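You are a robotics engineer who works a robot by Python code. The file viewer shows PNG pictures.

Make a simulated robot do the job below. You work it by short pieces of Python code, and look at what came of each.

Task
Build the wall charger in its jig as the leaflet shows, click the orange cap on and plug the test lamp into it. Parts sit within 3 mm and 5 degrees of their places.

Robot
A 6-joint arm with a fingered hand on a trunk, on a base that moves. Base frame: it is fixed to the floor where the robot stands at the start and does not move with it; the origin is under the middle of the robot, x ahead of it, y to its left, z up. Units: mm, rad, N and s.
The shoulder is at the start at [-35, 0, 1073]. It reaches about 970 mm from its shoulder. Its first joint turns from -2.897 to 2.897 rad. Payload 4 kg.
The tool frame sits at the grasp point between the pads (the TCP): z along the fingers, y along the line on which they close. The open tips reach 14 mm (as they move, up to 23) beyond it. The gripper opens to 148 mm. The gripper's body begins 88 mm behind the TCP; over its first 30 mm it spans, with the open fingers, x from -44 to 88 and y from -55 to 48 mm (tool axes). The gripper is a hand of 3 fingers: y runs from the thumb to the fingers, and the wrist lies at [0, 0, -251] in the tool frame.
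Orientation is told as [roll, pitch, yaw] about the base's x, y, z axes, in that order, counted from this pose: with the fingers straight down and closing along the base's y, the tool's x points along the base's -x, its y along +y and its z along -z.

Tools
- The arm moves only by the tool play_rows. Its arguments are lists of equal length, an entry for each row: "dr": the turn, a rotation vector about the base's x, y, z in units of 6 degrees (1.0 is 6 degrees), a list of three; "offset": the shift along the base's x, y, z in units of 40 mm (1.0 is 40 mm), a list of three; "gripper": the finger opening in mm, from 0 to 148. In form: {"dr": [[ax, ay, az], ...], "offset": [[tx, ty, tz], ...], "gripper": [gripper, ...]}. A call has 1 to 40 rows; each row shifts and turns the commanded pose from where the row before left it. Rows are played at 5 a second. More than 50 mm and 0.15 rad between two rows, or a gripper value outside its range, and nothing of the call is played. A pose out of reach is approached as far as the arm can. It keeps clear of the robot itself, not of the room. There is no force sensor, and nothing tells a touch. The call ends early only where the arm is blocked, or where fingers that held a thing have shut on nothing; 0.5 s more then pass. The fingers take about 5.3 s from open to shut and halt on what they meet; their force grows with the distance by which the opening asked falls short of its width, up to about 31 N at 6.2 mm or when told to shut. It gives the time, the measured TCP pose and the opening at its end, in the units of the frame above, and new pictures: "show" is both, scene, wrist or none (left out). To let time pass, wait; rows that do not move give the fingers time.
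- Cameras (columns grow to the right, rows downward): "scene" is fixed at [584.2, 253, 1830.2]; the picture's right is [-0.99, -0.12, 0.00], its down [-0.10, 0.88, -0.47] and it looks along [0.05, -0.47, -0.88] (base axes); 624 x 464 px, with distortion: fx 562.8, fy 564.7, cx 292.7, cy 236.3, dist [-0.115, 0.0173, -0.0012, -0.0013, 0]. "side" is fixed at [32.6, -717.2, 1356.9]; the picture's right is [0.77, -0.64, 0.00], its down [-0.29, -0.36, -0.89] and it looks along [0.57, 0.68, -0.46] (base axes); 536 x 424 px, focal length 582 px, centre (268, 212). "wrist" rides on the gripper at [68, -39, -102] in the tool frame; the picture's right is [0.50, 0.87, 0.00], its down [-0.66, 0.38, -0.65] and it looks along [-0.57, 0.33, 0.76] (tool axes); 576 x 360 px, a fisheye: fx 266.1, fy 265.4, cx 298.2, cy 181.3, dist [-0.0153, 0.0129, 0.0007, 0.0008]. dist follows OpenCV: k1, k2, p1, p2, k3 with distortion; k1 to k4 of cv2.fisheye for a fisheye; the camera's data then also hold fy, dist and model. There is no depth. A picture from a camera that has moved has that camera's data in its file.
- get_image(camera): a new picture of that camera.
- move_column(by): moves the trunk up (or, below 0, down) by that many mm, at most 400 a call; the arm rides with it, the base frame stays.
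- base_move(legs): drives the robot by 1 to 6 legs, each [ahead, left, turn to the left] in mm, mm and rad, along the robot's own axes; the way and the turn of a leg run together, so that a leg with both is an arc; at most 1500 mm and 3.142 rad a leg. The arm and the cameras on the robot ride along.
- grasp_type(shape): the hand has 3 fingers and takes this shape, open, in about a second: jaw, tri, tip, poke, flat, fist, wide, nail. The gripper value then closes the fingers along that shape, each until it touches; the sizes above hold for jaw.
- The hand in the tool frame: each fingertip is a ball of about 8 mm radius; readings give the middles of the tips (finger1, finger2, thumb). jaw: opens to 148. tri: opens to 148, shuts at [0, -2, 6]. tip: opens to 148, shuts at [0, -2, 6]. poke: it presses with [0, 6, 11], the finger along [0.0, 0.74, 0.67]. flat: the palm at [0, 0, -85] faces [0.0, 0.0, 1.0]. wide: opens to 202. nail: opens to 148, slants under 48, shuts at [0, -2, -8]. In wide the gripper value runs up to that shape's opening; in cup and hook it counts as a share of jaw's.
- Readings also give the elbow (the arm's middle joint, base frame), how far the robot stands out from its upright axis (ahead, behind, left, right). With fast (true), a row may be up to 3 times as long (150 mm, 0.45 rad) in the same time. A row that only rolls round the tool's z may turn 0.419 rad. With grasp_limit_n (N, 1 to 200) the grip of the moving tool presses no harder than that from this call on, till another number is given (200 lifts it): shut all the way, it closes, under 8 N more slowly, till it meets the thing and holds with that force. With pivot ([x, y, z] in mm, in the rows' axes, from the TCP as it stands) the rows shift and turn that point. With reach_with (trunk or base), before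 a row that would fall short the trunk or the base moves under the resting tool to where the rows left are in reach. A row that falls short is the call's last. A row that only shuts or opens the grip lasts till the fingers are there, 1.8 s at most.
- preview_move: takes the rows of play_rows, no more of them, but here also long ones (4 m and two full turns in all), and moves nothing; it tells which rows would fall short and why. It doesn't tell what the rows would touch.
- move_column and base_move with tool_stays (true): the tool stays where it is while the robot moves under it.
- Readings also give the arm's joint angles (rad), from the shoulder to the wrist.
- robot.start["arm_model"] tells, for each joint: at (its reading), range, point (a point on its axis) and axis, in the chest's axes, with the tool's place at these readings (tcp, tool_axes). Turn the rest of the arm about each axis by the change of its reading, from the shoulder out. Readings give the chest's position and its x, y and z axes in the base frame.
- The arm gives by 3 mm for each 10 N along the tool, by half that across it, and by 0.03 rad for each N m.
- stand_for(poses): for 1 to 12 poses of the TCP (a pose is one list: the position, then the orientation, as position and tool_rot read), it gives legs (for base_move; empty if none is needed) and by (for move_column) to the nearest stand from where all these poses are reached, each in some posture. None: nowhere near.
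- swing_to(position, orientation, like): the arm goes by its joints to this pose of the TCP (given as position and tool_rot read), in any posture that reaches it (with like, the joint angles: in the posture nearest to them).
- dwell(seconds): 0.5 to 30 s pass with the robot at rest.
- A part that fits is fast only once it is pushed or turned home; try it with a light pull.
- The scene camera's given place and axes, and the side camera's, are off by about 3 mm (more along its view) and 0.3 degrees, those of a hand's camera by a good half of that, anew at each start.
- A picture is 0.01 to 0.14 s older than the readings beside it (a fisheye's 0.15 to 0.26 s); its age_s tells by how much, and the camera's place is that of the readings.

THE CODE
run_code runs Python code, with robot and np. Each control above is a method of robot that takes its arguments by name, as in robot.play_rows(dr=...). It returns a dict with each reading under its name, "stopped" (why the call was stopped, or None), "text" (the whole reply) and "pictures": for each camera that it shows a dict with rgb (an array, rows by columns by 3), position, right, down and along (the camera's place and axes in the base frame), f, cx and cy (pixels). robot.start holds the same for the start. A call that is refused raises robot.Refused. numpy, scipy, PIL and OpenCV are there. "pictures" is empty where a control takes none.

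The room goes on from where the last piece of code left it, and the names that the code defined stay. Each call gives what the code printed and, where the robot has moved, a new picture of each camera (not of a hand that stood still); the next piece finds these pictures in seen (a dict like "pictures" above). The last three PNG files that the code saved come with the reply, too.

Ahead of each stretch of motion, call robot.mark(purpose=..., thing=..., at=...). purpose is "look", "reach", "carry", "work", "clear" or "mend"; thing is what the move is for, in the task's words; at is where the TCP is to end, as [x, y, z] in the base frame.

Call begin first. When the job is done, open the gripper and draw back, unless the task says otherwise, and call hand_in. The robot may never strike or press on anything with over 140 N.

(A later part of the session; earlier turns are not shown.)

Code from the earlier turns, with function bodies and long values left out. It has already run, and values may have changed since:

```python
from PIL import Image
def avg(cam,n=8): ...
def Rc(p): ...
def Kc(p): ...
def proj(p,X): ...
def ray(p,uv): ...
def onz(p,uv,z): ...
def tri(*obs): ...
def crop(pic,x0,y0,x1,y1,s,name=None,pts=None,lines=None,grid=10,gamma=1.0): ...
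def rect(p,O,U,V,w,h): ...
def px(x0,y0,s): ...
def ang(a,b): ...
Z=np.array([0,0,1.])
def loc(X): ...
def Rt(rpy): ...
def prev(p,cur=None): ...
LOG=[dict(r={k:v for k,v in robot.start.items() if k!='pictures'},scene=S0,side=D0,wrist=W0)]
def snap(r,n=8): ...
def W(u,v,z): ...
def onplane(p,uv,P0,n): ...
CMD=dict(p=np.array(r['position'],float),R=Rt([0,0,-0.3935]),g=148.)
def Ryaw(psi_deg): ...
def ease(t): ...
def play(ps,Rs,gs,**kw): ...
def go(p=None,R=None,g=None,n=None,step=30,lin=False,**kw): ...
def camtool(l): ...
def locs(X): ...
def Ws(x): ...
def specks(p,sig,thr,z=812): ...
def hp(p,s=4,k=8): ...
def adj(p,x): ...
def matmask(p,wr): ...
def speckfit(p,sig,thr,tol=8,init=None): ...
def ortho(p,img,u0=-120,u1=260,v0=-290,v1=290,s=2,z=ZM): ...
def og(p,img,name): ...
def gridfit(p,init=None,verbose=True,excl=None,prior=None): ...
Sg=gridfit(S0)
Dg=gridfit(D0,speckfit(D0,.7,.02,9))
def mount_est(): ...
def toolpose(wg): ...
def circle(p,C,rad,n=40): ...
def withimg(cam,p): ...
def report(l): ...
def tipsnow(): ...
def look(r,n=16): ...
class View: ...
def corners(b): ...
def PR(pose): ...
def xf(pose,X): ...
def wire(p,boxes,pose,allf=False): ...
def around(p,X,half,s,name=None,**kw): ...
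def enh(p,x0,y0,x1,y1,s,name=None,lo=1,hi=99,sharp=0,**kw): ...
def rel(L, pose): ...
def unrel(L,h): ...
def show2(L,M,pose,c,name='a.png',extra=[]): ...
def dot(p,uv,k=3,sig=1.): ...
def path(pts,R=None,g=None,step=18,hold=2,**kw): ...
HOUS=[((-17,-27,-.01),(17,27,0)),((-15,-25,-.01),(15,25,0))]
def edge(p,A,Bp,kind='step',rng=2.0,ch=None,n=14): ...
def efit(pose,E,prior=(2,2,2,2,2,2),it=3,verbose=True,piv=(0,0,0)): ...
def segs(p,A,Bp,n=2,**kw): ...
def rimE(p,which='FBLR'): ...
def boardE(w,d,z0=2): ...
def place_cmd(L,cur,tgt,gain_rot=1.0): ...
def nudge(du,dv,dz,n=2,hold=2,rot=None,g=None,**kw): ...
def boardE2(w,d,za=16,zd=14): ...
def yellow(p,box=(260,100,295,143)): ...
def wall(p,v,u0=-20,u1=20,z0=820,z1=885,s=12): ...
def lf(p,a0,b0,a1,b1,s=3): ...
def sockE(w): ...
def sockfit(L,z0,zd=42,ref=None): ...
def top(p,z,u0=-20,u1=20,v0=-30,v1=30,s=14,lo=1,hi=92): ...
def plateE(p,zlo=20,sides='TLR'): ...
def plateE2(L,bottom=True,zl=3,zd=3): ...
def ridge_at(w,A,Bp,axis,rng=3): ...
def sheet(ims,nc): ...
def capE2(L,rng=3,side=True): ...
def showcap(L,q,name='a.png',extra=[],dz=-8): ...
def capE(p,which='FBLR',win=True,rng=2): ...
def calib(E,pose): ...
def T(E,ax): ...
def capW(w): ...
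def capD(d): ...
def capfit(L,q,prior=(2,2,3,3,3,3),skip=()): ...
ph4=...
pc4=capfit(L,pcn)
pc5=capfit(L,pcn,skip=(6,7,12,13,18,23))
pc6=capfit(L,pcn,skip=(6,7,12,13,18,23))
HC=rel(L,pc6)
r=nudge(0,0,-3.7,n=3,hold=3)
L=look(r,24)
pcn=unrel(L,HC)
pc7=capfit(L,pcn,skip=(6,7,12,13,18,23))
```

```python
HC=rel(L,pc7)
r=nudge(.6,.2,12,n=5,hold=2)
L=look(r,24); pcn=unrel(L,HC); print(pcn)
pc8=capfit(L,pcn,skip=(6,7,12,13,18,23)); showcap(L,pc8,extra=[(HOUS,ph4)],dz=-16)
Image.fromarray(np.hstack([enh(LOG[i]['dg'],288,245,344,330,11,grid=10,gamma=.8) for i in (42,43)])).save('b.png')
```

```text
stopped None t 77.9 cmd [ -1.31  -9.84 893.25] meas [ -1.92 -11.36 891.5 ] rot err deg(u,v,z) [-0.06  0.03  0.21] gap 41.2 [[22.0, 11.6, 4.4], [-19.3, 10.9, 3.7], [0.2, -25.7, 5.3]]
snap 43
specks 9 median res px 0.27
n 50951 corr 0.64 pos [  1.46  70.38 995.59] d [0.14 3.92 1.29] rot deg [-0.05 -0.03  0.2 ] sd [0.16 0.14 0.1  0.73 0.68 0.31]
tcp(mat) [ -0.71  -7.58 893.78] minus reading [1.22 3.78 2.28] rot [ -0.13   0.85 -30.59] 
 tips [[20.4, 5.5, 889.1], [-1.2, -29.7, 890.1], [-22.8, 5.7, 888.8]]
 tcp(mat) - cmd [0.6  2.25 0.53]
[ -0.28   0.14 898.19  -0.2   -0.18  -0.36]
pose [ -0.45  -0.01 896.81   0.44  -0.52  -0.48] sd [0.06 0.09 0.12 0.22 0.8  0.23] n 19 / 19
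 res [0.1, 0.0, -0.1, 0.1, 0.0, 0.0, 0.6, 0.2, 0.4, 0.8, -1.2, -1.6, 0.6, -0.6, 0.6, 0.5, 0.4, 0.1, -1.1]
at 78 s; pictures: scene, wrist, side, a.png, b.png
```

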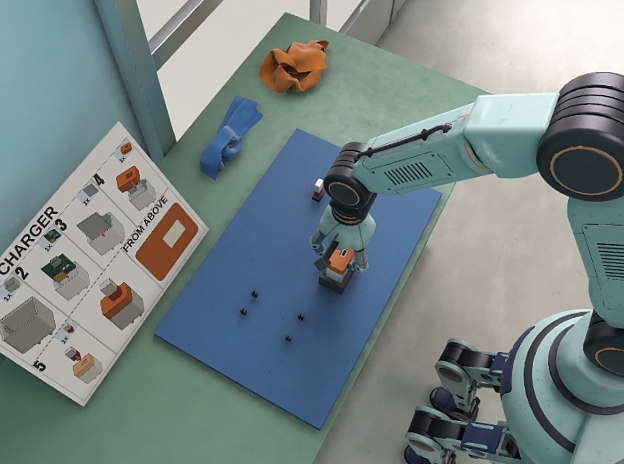

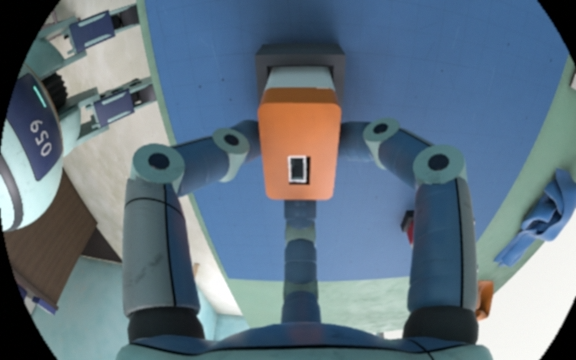

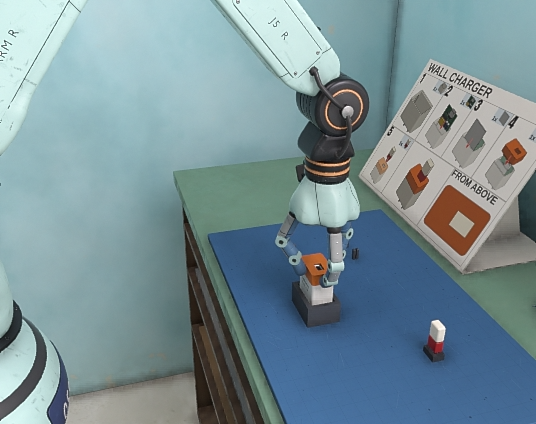

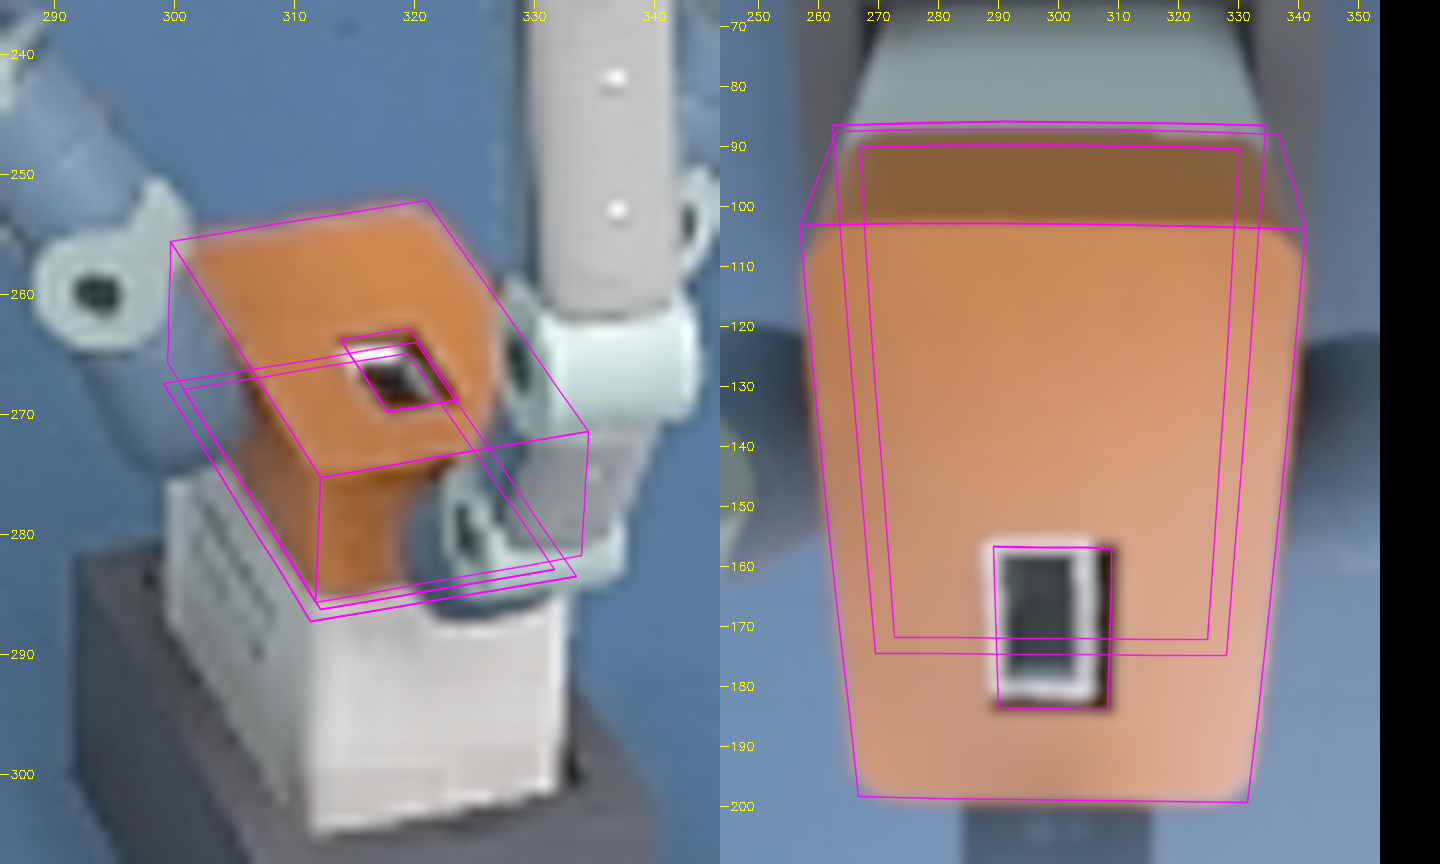

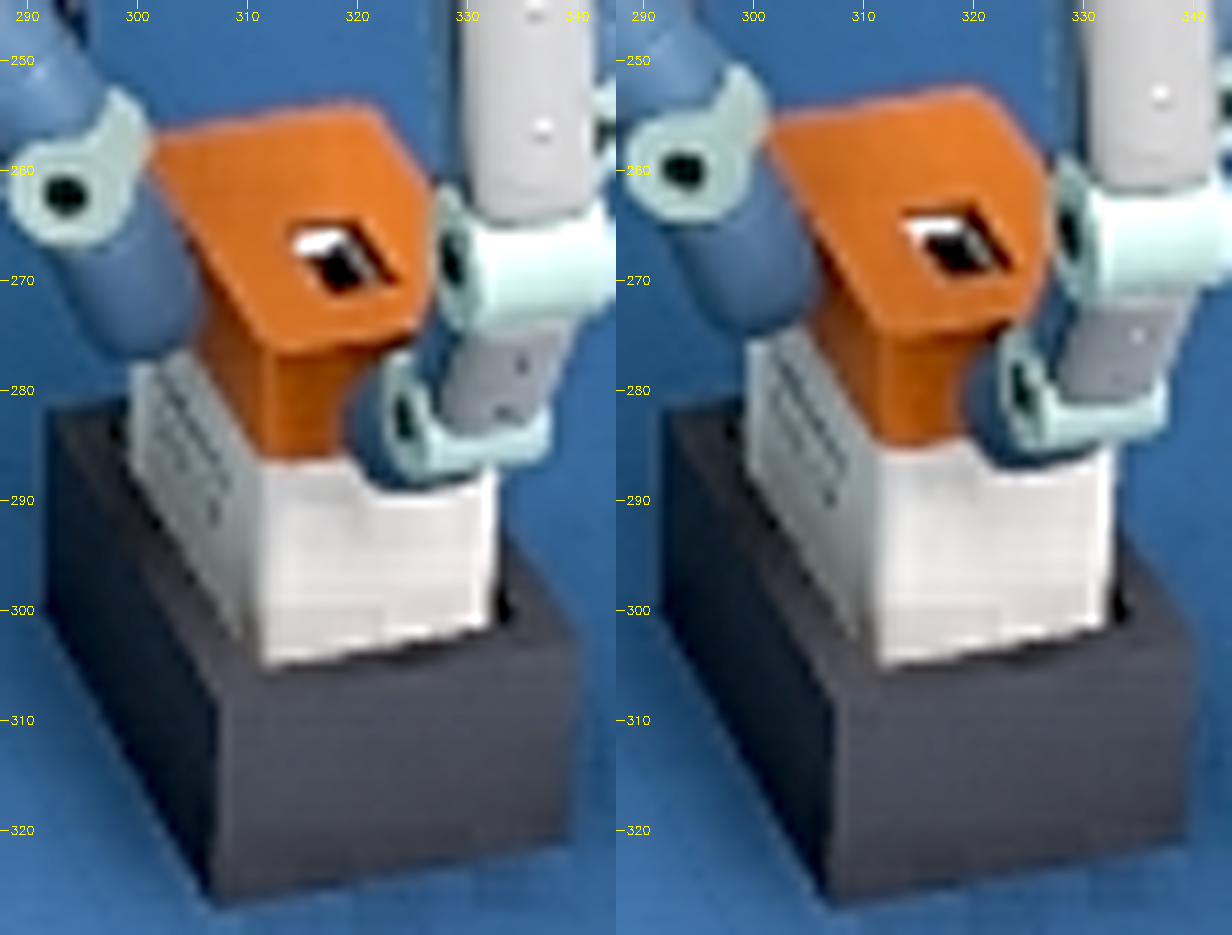

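```python
LAMP=[((-5.75,-10,-21),(5.75,10,0)),((-5.25,-9.25,-39),(5.25,9.25,-21)),((-2.25,-6,-53),(2.25,6,-39))]; pl=np.array([120.1,-141.2,865,0,0,0.])
sheet([around(p,pl[:3]-[0,0,26],h,s,gamma=.7,lines=wire(p,LAMP[:2],pl)) for p,h,s in [(LOG[35]['wg'],(42,52),8),(Dg,(18,26),16),(Sg,(12,20),16)]],3).save('a.png')
```

```text
at 78 s; pictures: none, as the robot has not moved
```

View /workdir/runs/start0/a.png

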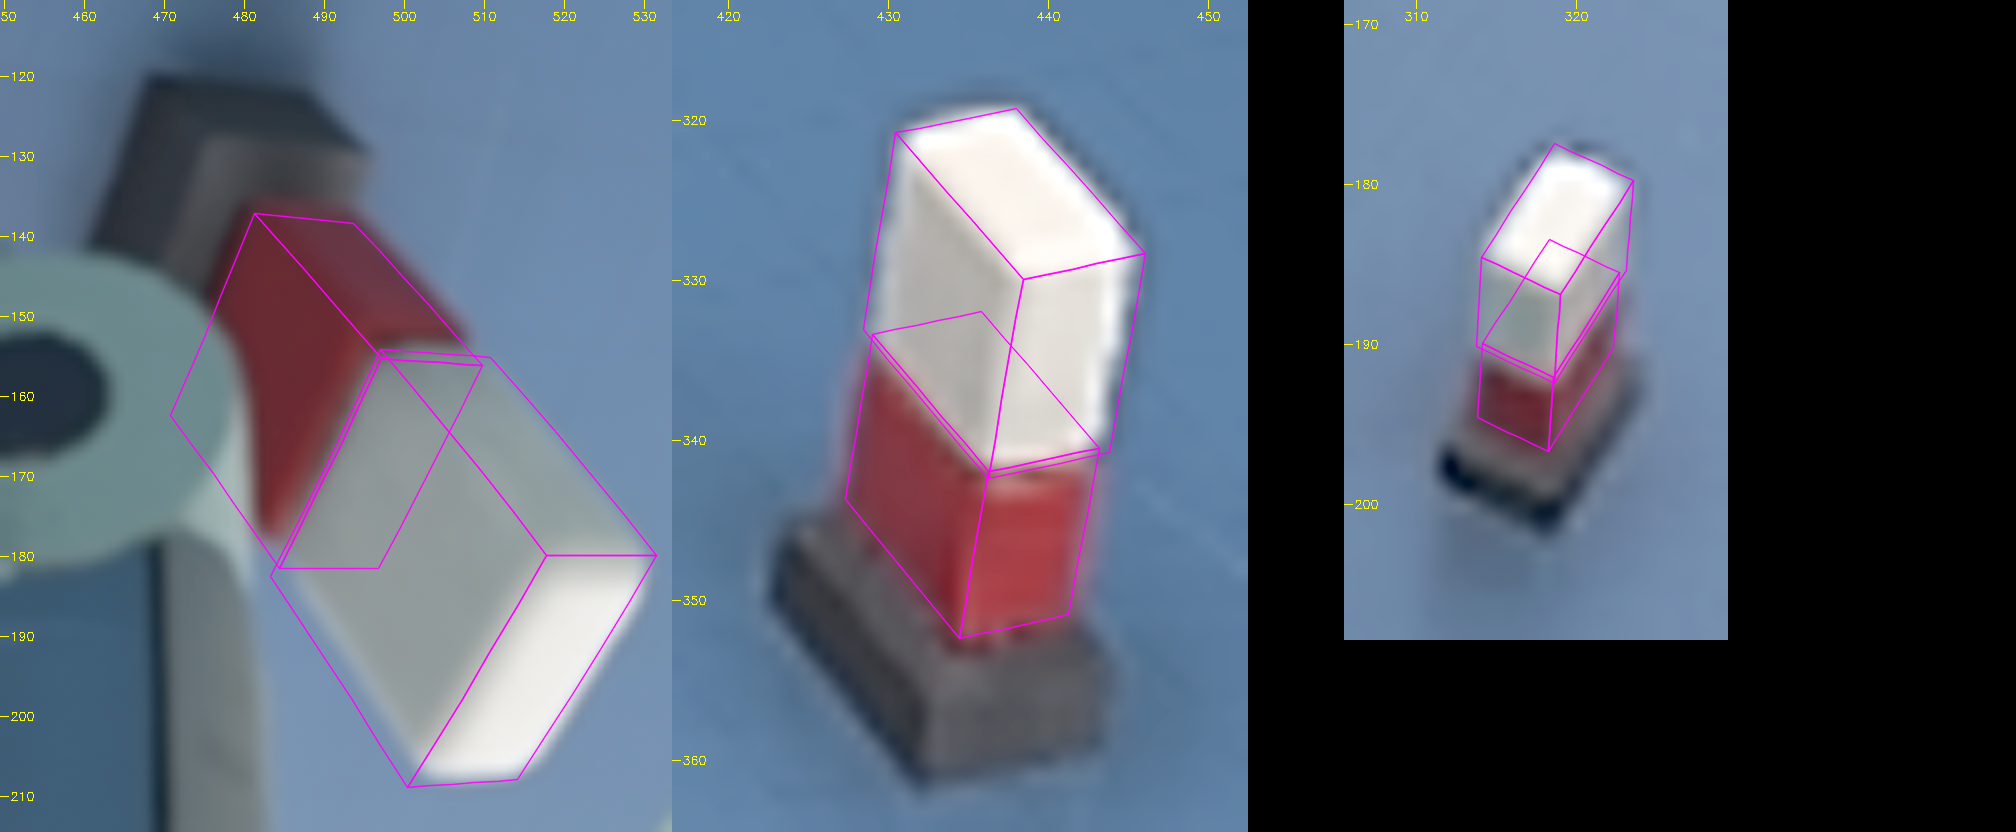

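```python
robot.mark(purpose='clear',thing='orange cap',at=W(-1.3,-9.8,915).tolist())
c=loc(CMD['p'])
zs=[891,888.8,888.3,888.3,888.5,889.5,892,898];gs=[24,24,24,44,50,54,54,54]
r=play([W(c[0],c[1],z) for z in zs],[CMD['R']]*len(zs),gs)
L=look(r,24); pc9=capfit(L,pc7,skip=(6,7,12,13,18,23,16,17,19,20,21,22,24),prior=(2,2,.3,.3,.3,3)); showcap(L,pc9,'b.png',dz=-14); Lcap=L
RL=Ryaw(-120.4)
robot.mark(purpose='reach',thing='test lamp',at=W(119.1,-146.5,853.5).tolist())
r=path([(c[0],c[1],916),(35,-52,928),(100,-124,915),(119.1,-146.5,888),(119.1,-146.5,853.5)],R=RL,g=32,step=18,hold=3)
L=look(r,24)
LAMP=[((-6,-10,-22),(6,10,0)),((-6,-10,-40),(6,10,-22)),((-2.25,-6,-52),(2.25,6,-40))]
def showlamp(L,q,name='a.png',extra=[],dz=-26,tips=False):
    ims=[around(p,q[:3]+[0,0,dz],h,s,gamma=.7,lines=wire(p,LAMP,q)+sum([wire(p,m,x) for m,x in extra],[])+([circle(p,c,8) for c in L['tips']] if tips else [])) for p,h,s in [(L['dg'],(25,32),14),(L['wg'],(44,56),8)]]
    sheet(ims,2).save(name)
showlamp(L,pl,tips=True)
```

```text
stopped None t 80.1 cmd [ -1.31  -9.84 898.  ] meas [ -1.76 -10.21 897.3 ] rot err deg(u,v,z) [-0.01 -0.    0.21] gap 54.9 [[30.0, 17.8, 6.4], [-29.5, 17.0, 5.2], [-0.2, -34.7, 4.8]]
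snap 44
specks 10 median res px 0.25
n 49935 corr 0.63 pos [  1.5   70.51 997.68] d [-0.41  3.92 -0.92] rot deg [-0.08 -0.01  0.27] sd [0.18 0.15 0.11 0.78 0.73 0.33]
tcp(mat) [ -0.56  -7.49 895.89] minus reading [ 1.19  2.72 -1.41] rot [ -0.14   0.79 -30.59] 
 tips [[29.9, 9.3, 889.1], [-1.0, -41.5, 890.7], [-30.6, 10.0, 891.5]]
 tcp(mat) - cmd [ 0.75  2.34 -2.11]
pose [ -0.29   0.07 894.57  -0.18  -0.43  -0.4 ] sd [0.05 0.11 0.18 0.21 0.29 0.23] n 12 / 12
 res [0.3, 0.4, -0.3, -0.1, -0.4, 0.1, -0.0, 0.4, -0.1, -0.0, -0.5, 0.0]
stopped None t 83.5 cmd [ 119.1 -146.5  853.5] meas [ 118.93 -147.9   853.1 ] rot err deg(u,v,z) [ 0.28  0.03 -0.24] gap 31.1 [[19.7, 11.5, 6.7], [-21.3, 12.3, 6.1], [0.1, -23.8, 6.2]]
snap 45
specks 6 median res px 0.23
n 67766 corr 0.69 pos [121.65 -66.38 957.04] d [0.6  4.38 1.94] rot deg [0.02 0.04 0.17] sd [0.09 0.11 0.06 0.71 0.5  0.24]
tcp(mat) [ 121.49 -144.26  855.14] minus reading [2.57 3.64 2.04] rot [  0.14   0.08 -30.17] 
 tips [[141.3, -133.0, 848.5], [121.4, -168.8, 849.0], [101.0, -132.2, 849.0]]
 tcp(mat) - cmd [2.39 2.24 1.64]
at 84 s; pictures: scene, wrist, side, b.png, a.png
```

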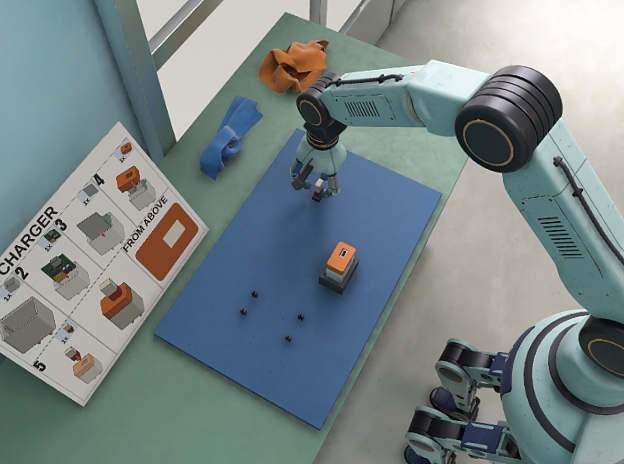

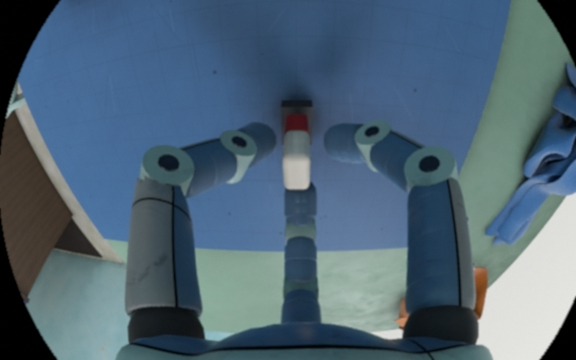

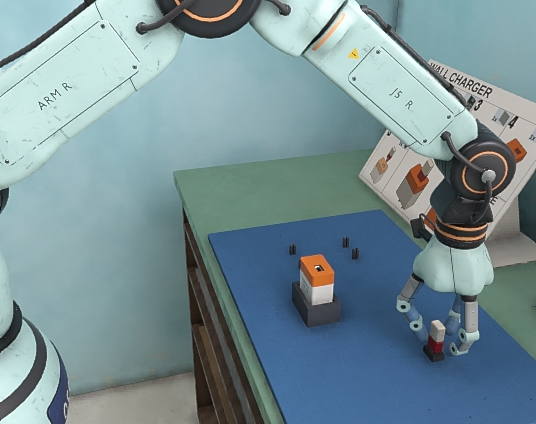

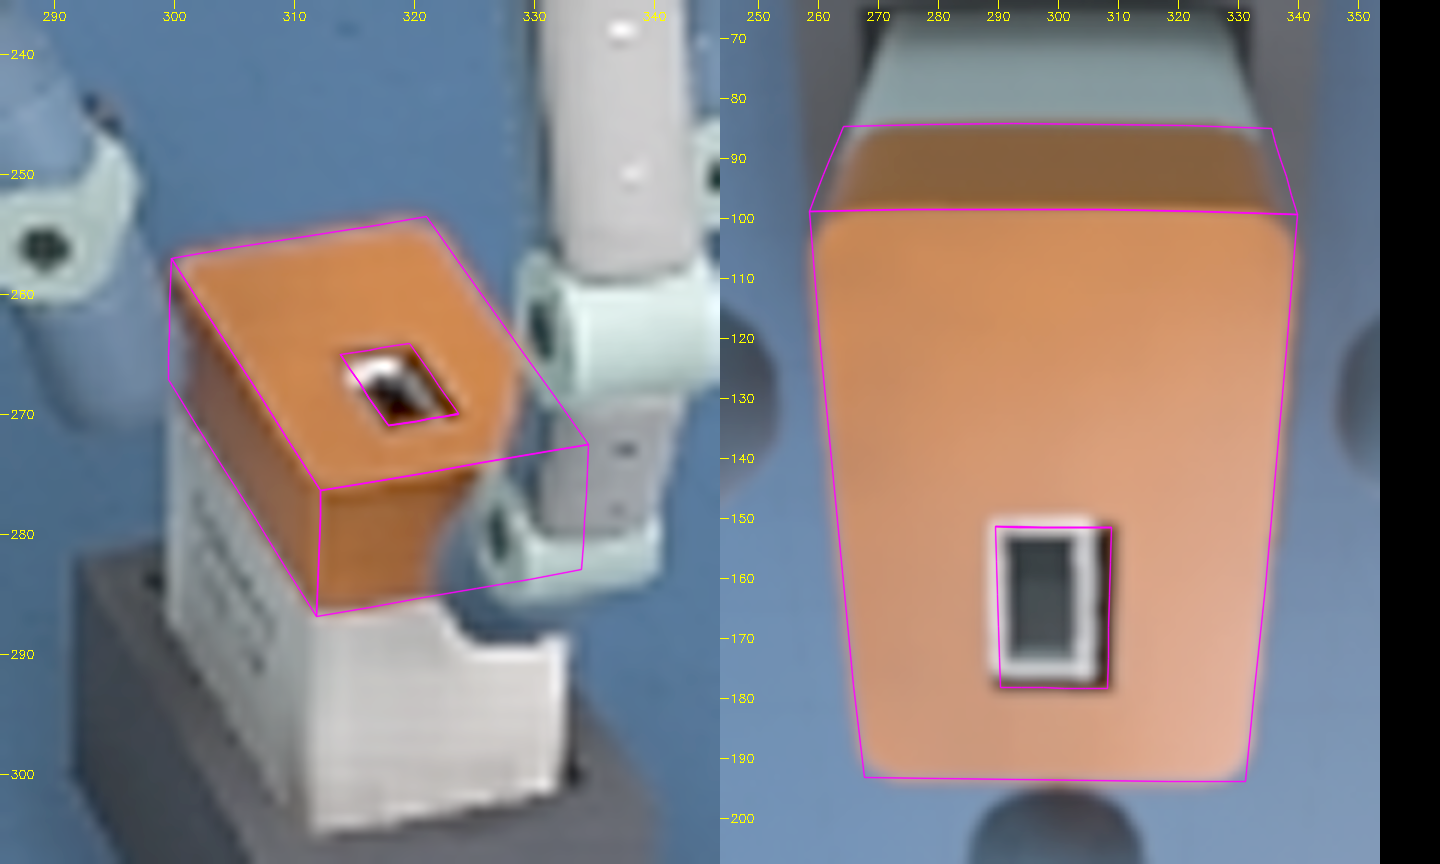

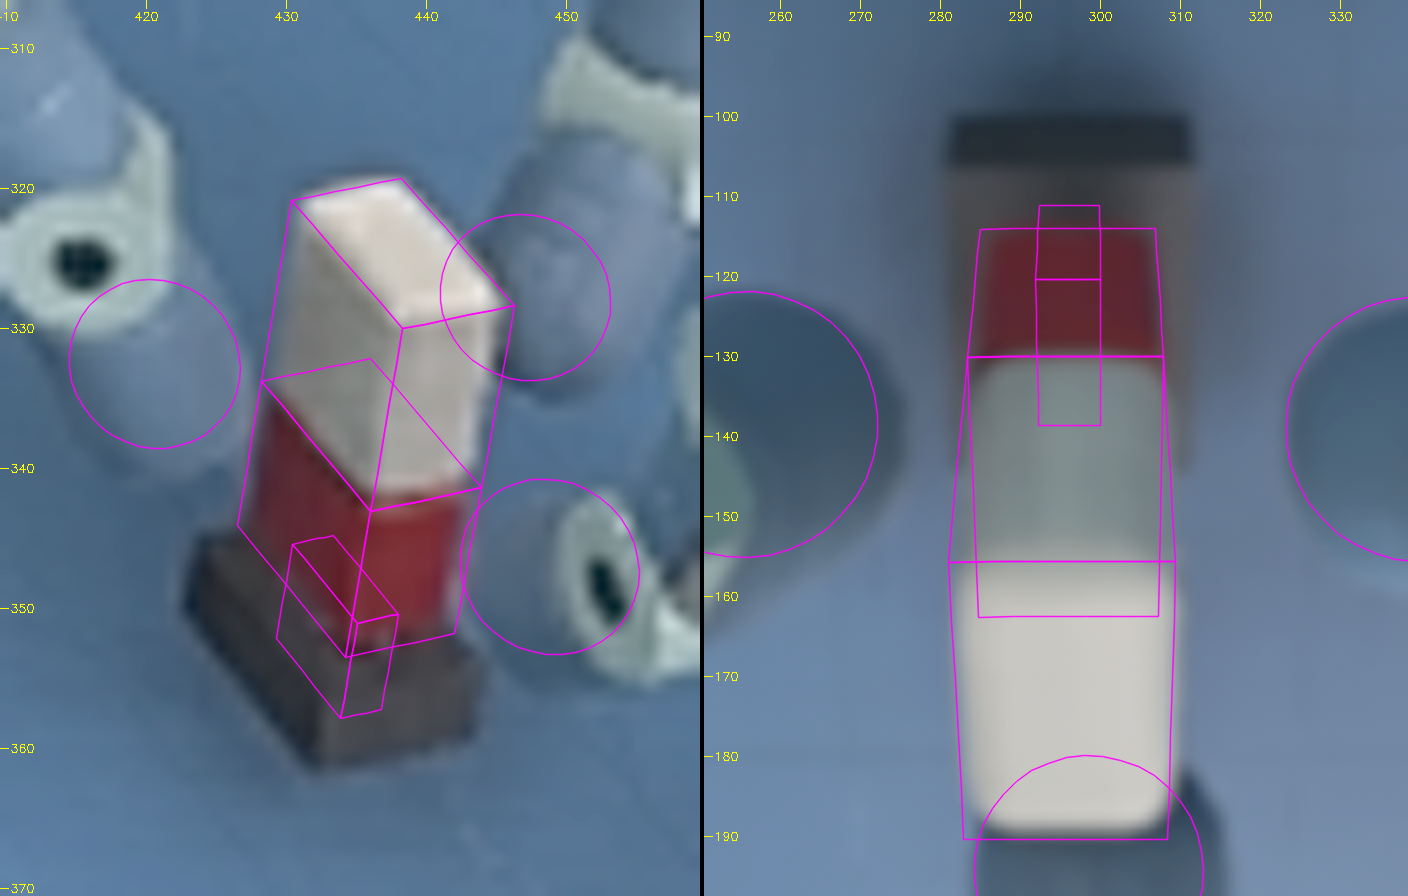

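```python
L45=L
w=Lcap['wg']
sF=ridge_at(w,(-4.8,-13,893),(-4.8,-3,893),0);sB=ridge_at(w,(2.4,-13,893),(2.4,-3,893),0);sL=ridge_at(w,(-3,-.8,893),(1,-.8,893),1);sR=ridge_at(w,(-3,-15.8,893),(1,-15.8,893),1)
print('socket walls',sF,sB,sL,sR)
def step_at(w,A,Bp,axis,rng=2,**k):
    m=edge(w,np.array(A,float),np.array(Bp,float),rng=rng,**k); return locs(onz(w,m[0],A[2]))[0,axis]
iF=step_at(w,(-3.8,-13,893),(-3.8,-4,893),0,ch=(0,0,1));iB=step_at(w,(1.4,-13,893),(1.4,-4,893),0,ch=(0,0,1));iL=step_at(w,(-2.5,-2,893),(0,-2,893),1,ch=(0,0,1));iR=step_at(w,(-2.5,-14.7,893),(0,-14.7,893),1,ch=(0,0,1))
print('socket opening',iF,iB,iL,iR,'centre',(iF+iB)/2,(iL+iR)/2)
r=nudge(-1.3,.5,0,n=1,hold=2,g=28)
L=look(r,16)
```

```text
socket walls -5.045955993003101 2.3013374513202467 -0.8005810522260772 -15.535357379061479
socket opening -4.194607230995811 1.3997753599748484 -1.7668075589467422 -14.568946996853638 centre -1.3974159355104816 -8.16787727790019
stopped None t 84.5 cmd [ 117.8 -146.   853.5] meas [ 119.01 -146.79  853.5 ] rot err deg(u,v,z) [ 0.28  0.03 -0.24] gap 28.3 [[18.3, 11.6, 6.1], [-19.3, 10.8, 5.0], [-0.2, -22.1, 5.5]]
snap 46
specks 6 median res px 0.26
n 68254 corr 0.68 pos [120.55 -66.33 957.02] d [1.09 4.01 2.62] rot deg [-0.01  0.    0.11] sd [0.09 0.11 0.06 0.71 0.5  0.25]
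tcp(mat) [ 120.37 -144.2   855.12] minus reading [1.37 2.59 1.62] rot [  0.14   0.07 -30.2 ] 
 tips [[139.6, -134.2, 849.0], [120.0, -166.3, 850.1], [101.2, -133.2, 849.7]]
 tcp(mat) - cmd [2.57 1.8  1.62]
at 85 s; pictures: scene, wrist, side
```

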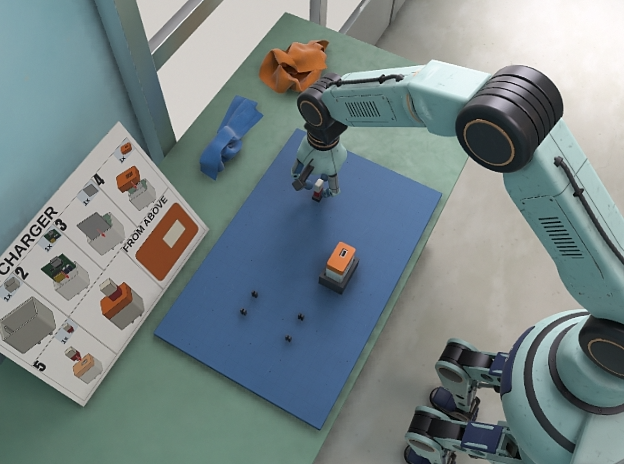

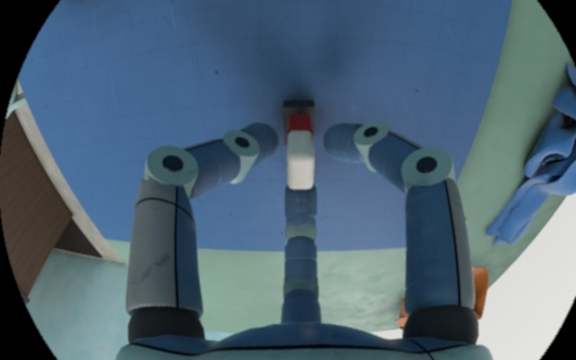

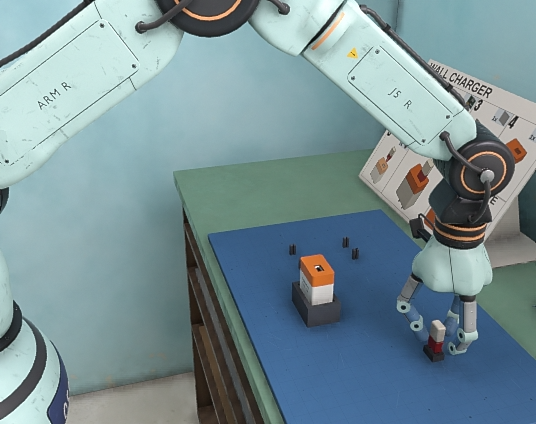

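```python
L46=L
gs=[24,20,16,12,8,0,0]
r=play([CMD['p']]*len(gs),[CMD['R']]*len(gs),gs,grasp_limit_n=15)
L=look(r,24); pl=np.array([120.4,-141.2,865,0,0,0.])
showlamp(L,pl,tips=False)
```

```text
stopped None t 87.3 cmd [ 117.8 -146.   853.5] meas [ 118.91 -146.83  853.4 ] rot err deg(u,v,z) [ 0.28  0.03 -0.24] gap 17.7 [[11.2, 6.2, 4.1], [-8.8, 4.9, 3.3], [-0.6, -14.3, 3.9]]
snap 47
specks 6 median res px 0.28
n 69083 corr 0.70 pos [120.36 -66.31 957.  ] d [0.9  4.03 2.6 ] rot deg [-0.02 -0.04  0.12] sd [0.08 0.11 0.05 0.69 0.45 0.23]
tcp(mat) [ 120.25 -144.19  855.09] minus reading [1.34 2.64 1.69] rot [  0.15   0.04 -30.19] 
 tips [[131.2, -137.6, 851.0], [120.1, -154.2, 851.8], [107.6, -137.5, 851.2]]
 tcp(mat) - cmd [2.45 1.81 1.59]
at 87 s; pictures: scene, wrist, side, a.png
```

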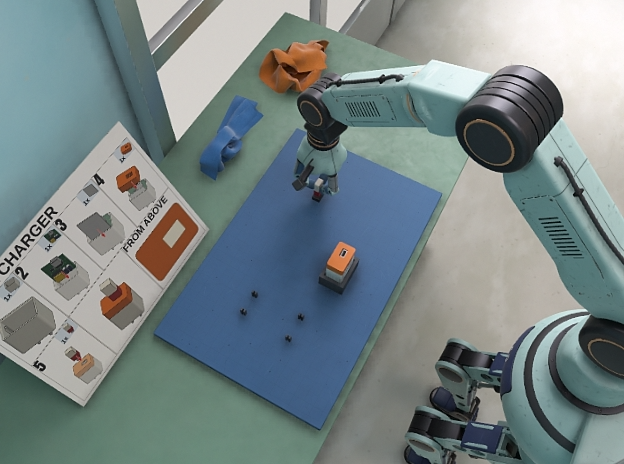

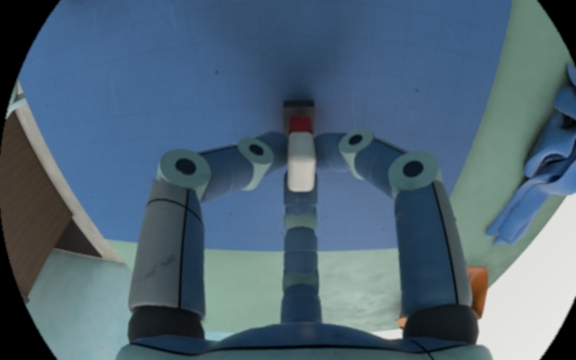

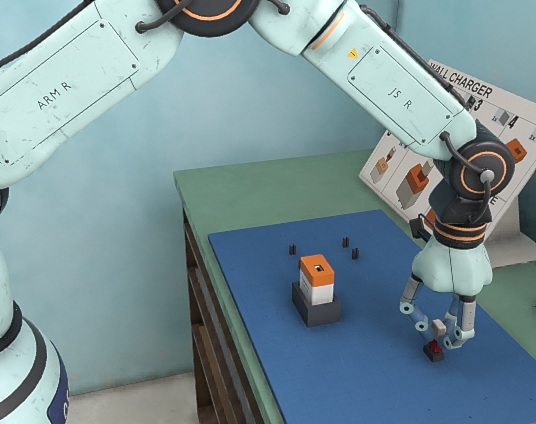

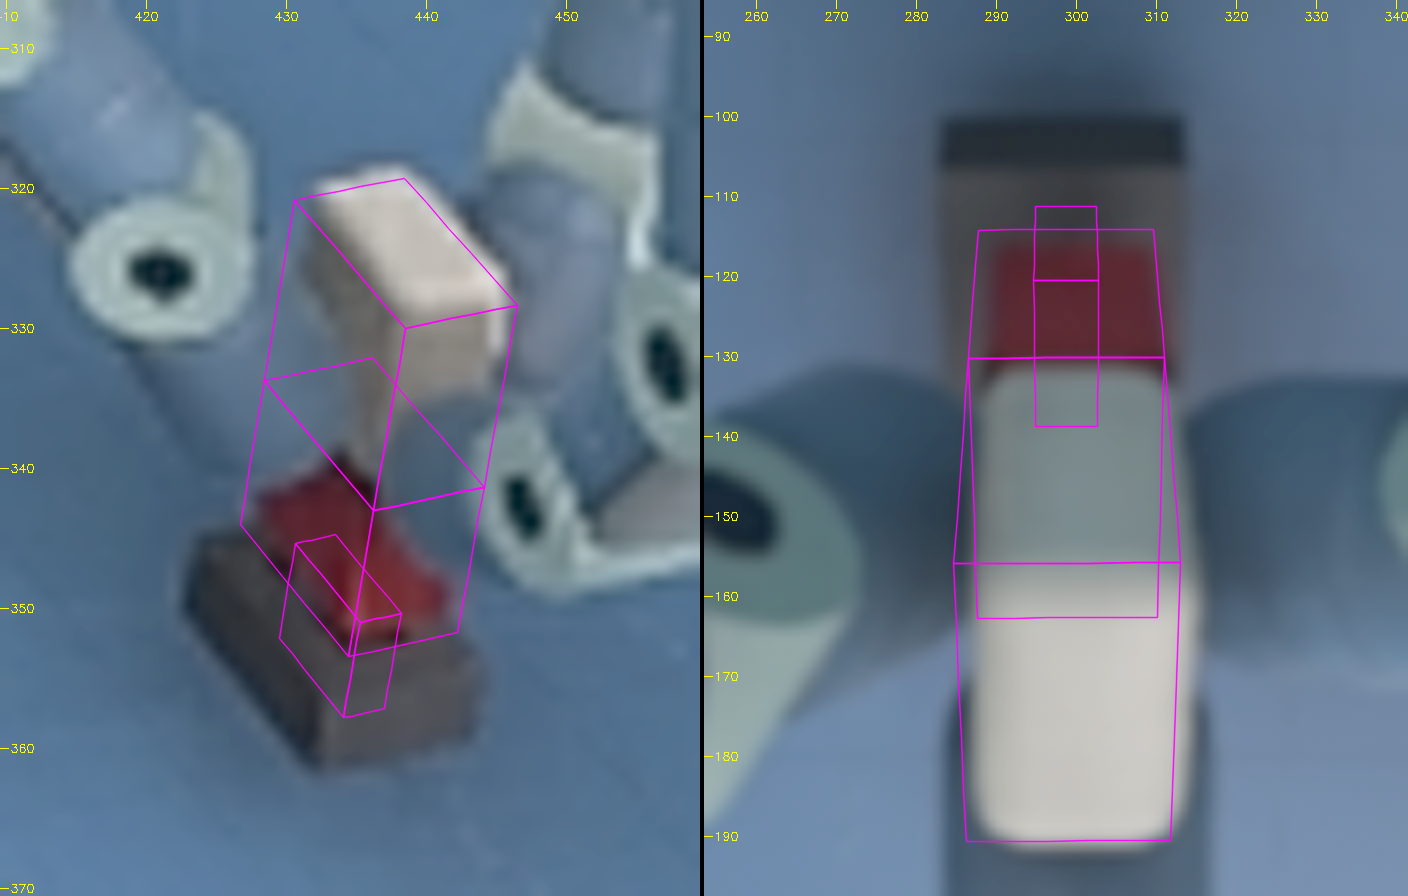

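```python
pl1=np.array([121.3,-141.4,866.5,0,0,0]); HL=rel(L,pl1)
robot.mark(purpose='carry',thing='test lamp',at=W(-2.9,-13.2,922).tolist())
r=nudge(0,0,22,n=5,hold=0)
L=look(r,24); pln=unrel(L,HL); print(pln)
showlamp(L,pln,dz=-34)
```

```text
stopped None t 88.7 cmd [ 117.8 -146.   875.5] meas [ 117.51 -147.09  876.1 ] rot err deg(u,v,z) [ 0.28  0.03 -0.24] gap 17.7 [[11.2, 6.2, 4.1], [-8.8, 4.9, 3.3], [-0.6, -14.3, 3.9]]
snap 48
specks 6 median res px 0.25
n 60489 corr 0.71 pos [118.55 -66.13 977.34] d [1.37 4.19 1.34] rot deg [-0.1   0.02  0.23] sd [0.11 0.14 0.07 0.81 0.55 0.25]
tcp(mat) [ 118.59 -144.12  875.52] minus reading [ 1.09  2.97 -0.58] rot [  0.11  -0.05 -30.17] 
 tips [[129.6, -137.5, 871.4], [118.4, -154.2, 872.2], [105.9, -137.4, 871.6]]
 tcp(mat) - cmd [0.79 1.88 0.02]
[ 119.62 -141.32  886.92   -0.06   -0.07    0.01]
at 89 s; pictures: scene, wrist, side, a.png
```

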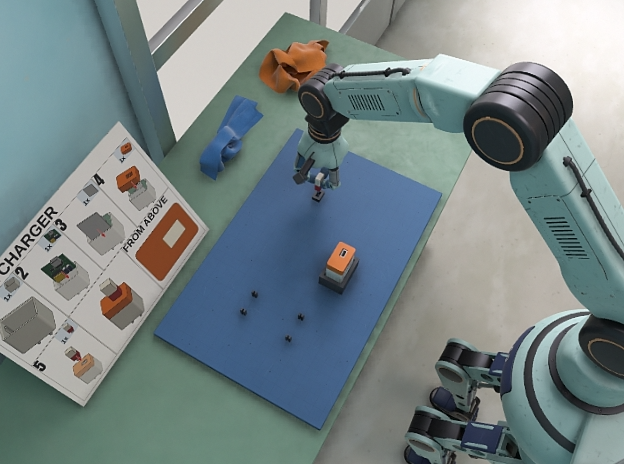

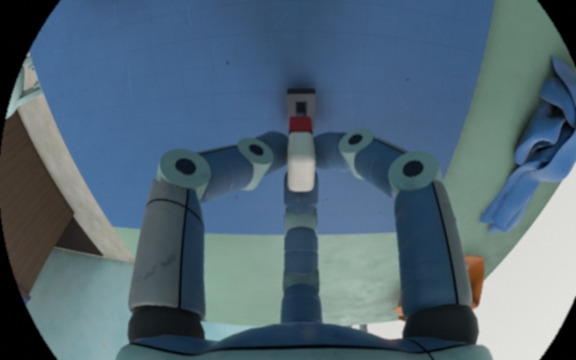

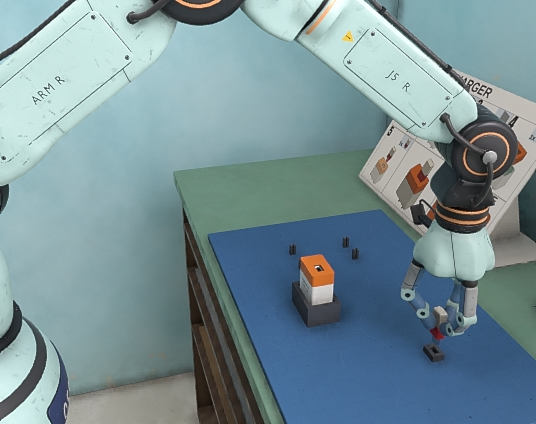

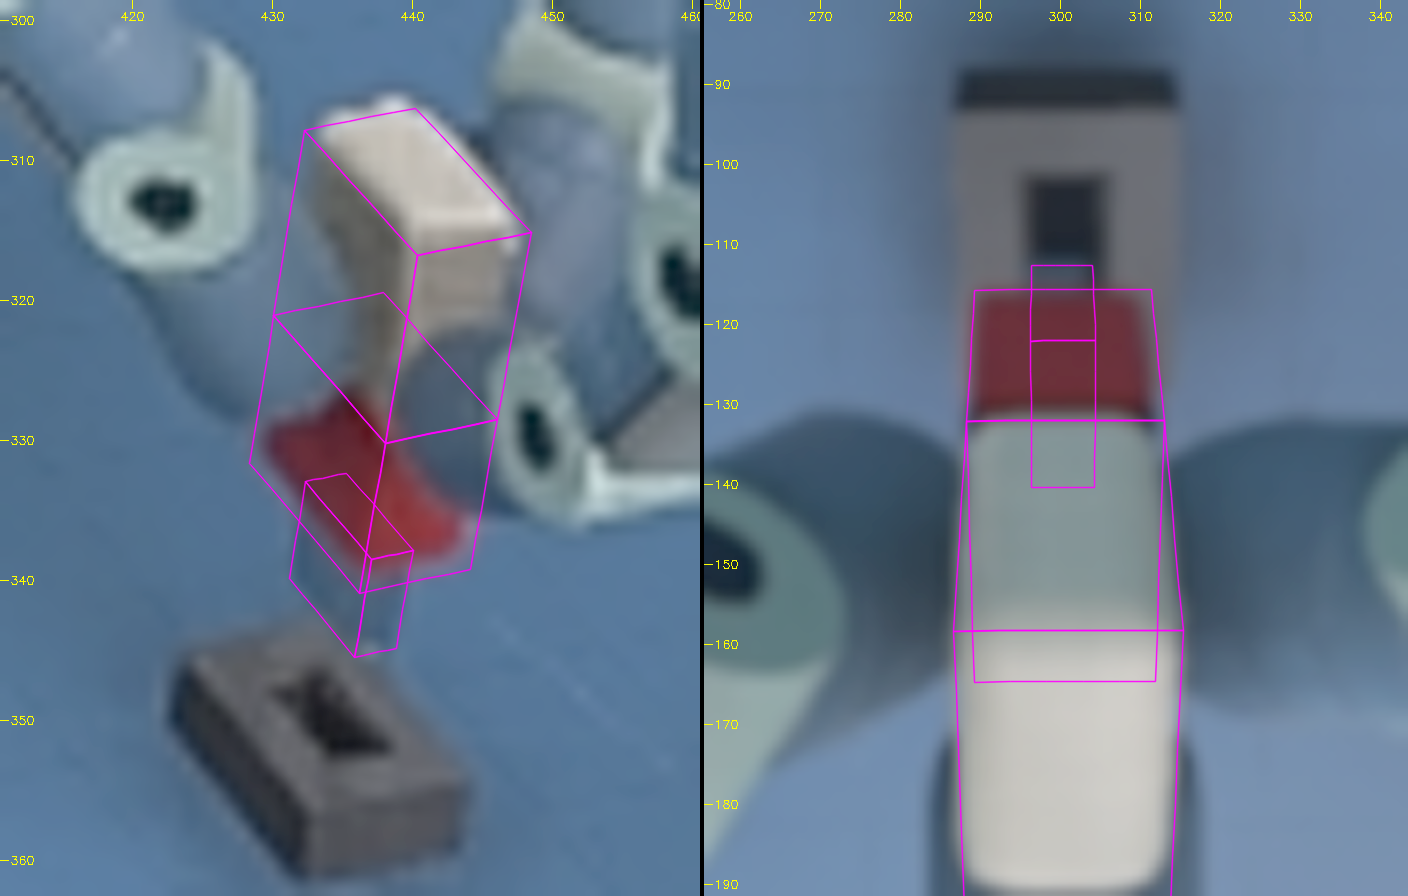

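```python
w=L['wg']
hF=step_at(w,(117.5,-139,823),(117.5,-136,823),0);hB=step_at(w,(123,-139,823),(123,-136,823),0);hL=step_at(w,(119,-134.5,823),(122,-134.5,823),1,rng=3); print('holder slot',hF,hB,hL)
r=path([(108,-135,905),(55,-78,945),(-2.9,-13.2,950),(-2.9,-13.2,940)],step=16,hold=3)
L=look(r,32); pln=unrel(L,HL); print(pln)
SOCK=[((-2.8,-6.4,-.01),(2.8,6.4,0))]; psk=np.array([-1.4,-8.17,893,0,0,-.3])
showlamp(L,pln,dz=-34,extra=[(SOCK,psk)])
sheet([enh(L['dg'],300,225,340,280,16,grid=5,gamma=.8),enh(L['wg'],275,85,325,140,16,grid=5,gamma=.8,sharp=.7)],2).save('b.png')
```

```text
holder slot 116.86844814665636 123.37918406431925 -133.24765377959204
stopped None t 92.2 cmd [ -2.9 -13.2 940. ] meas [ -2.48 -14.19 939.8 ] rot err deg(u,v,z) [ 0.28  0.03 -0.24] gap 17.7 [[11.3, 5.7, 3.4], [-8.8, 4.9, 3.3], [-0.6, -14.3, 3.9]]
snap 49
specks 8 median res px 0.11
n 40005 corr 0.59 pos [  -2.54   67.04 1044.14] d [-1.51  2.75  2.24] rot deg [-0.11 -0.01  0.34] sd [0.33 0.28 0.19 1.15 1.13 0.48]
tcp(mat) [ -2.59 -10.96 942.34] minus reading [-0.11  3.23  2.54] rot [  0.08   0.02 -30.15] 
 tips [[8.0, -4.0, 938.9], [-2.8, -21.0, 939.0], [-15.3, -4.3, 938.4]]
 tcp(mat) - cmd [0.31 2.24 2.34]
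[ -1.55  -8.16 953.74  -0.07  -0.     0.04]
at 92 s; pictures: scene, wrist, side, a.png, b.png
```

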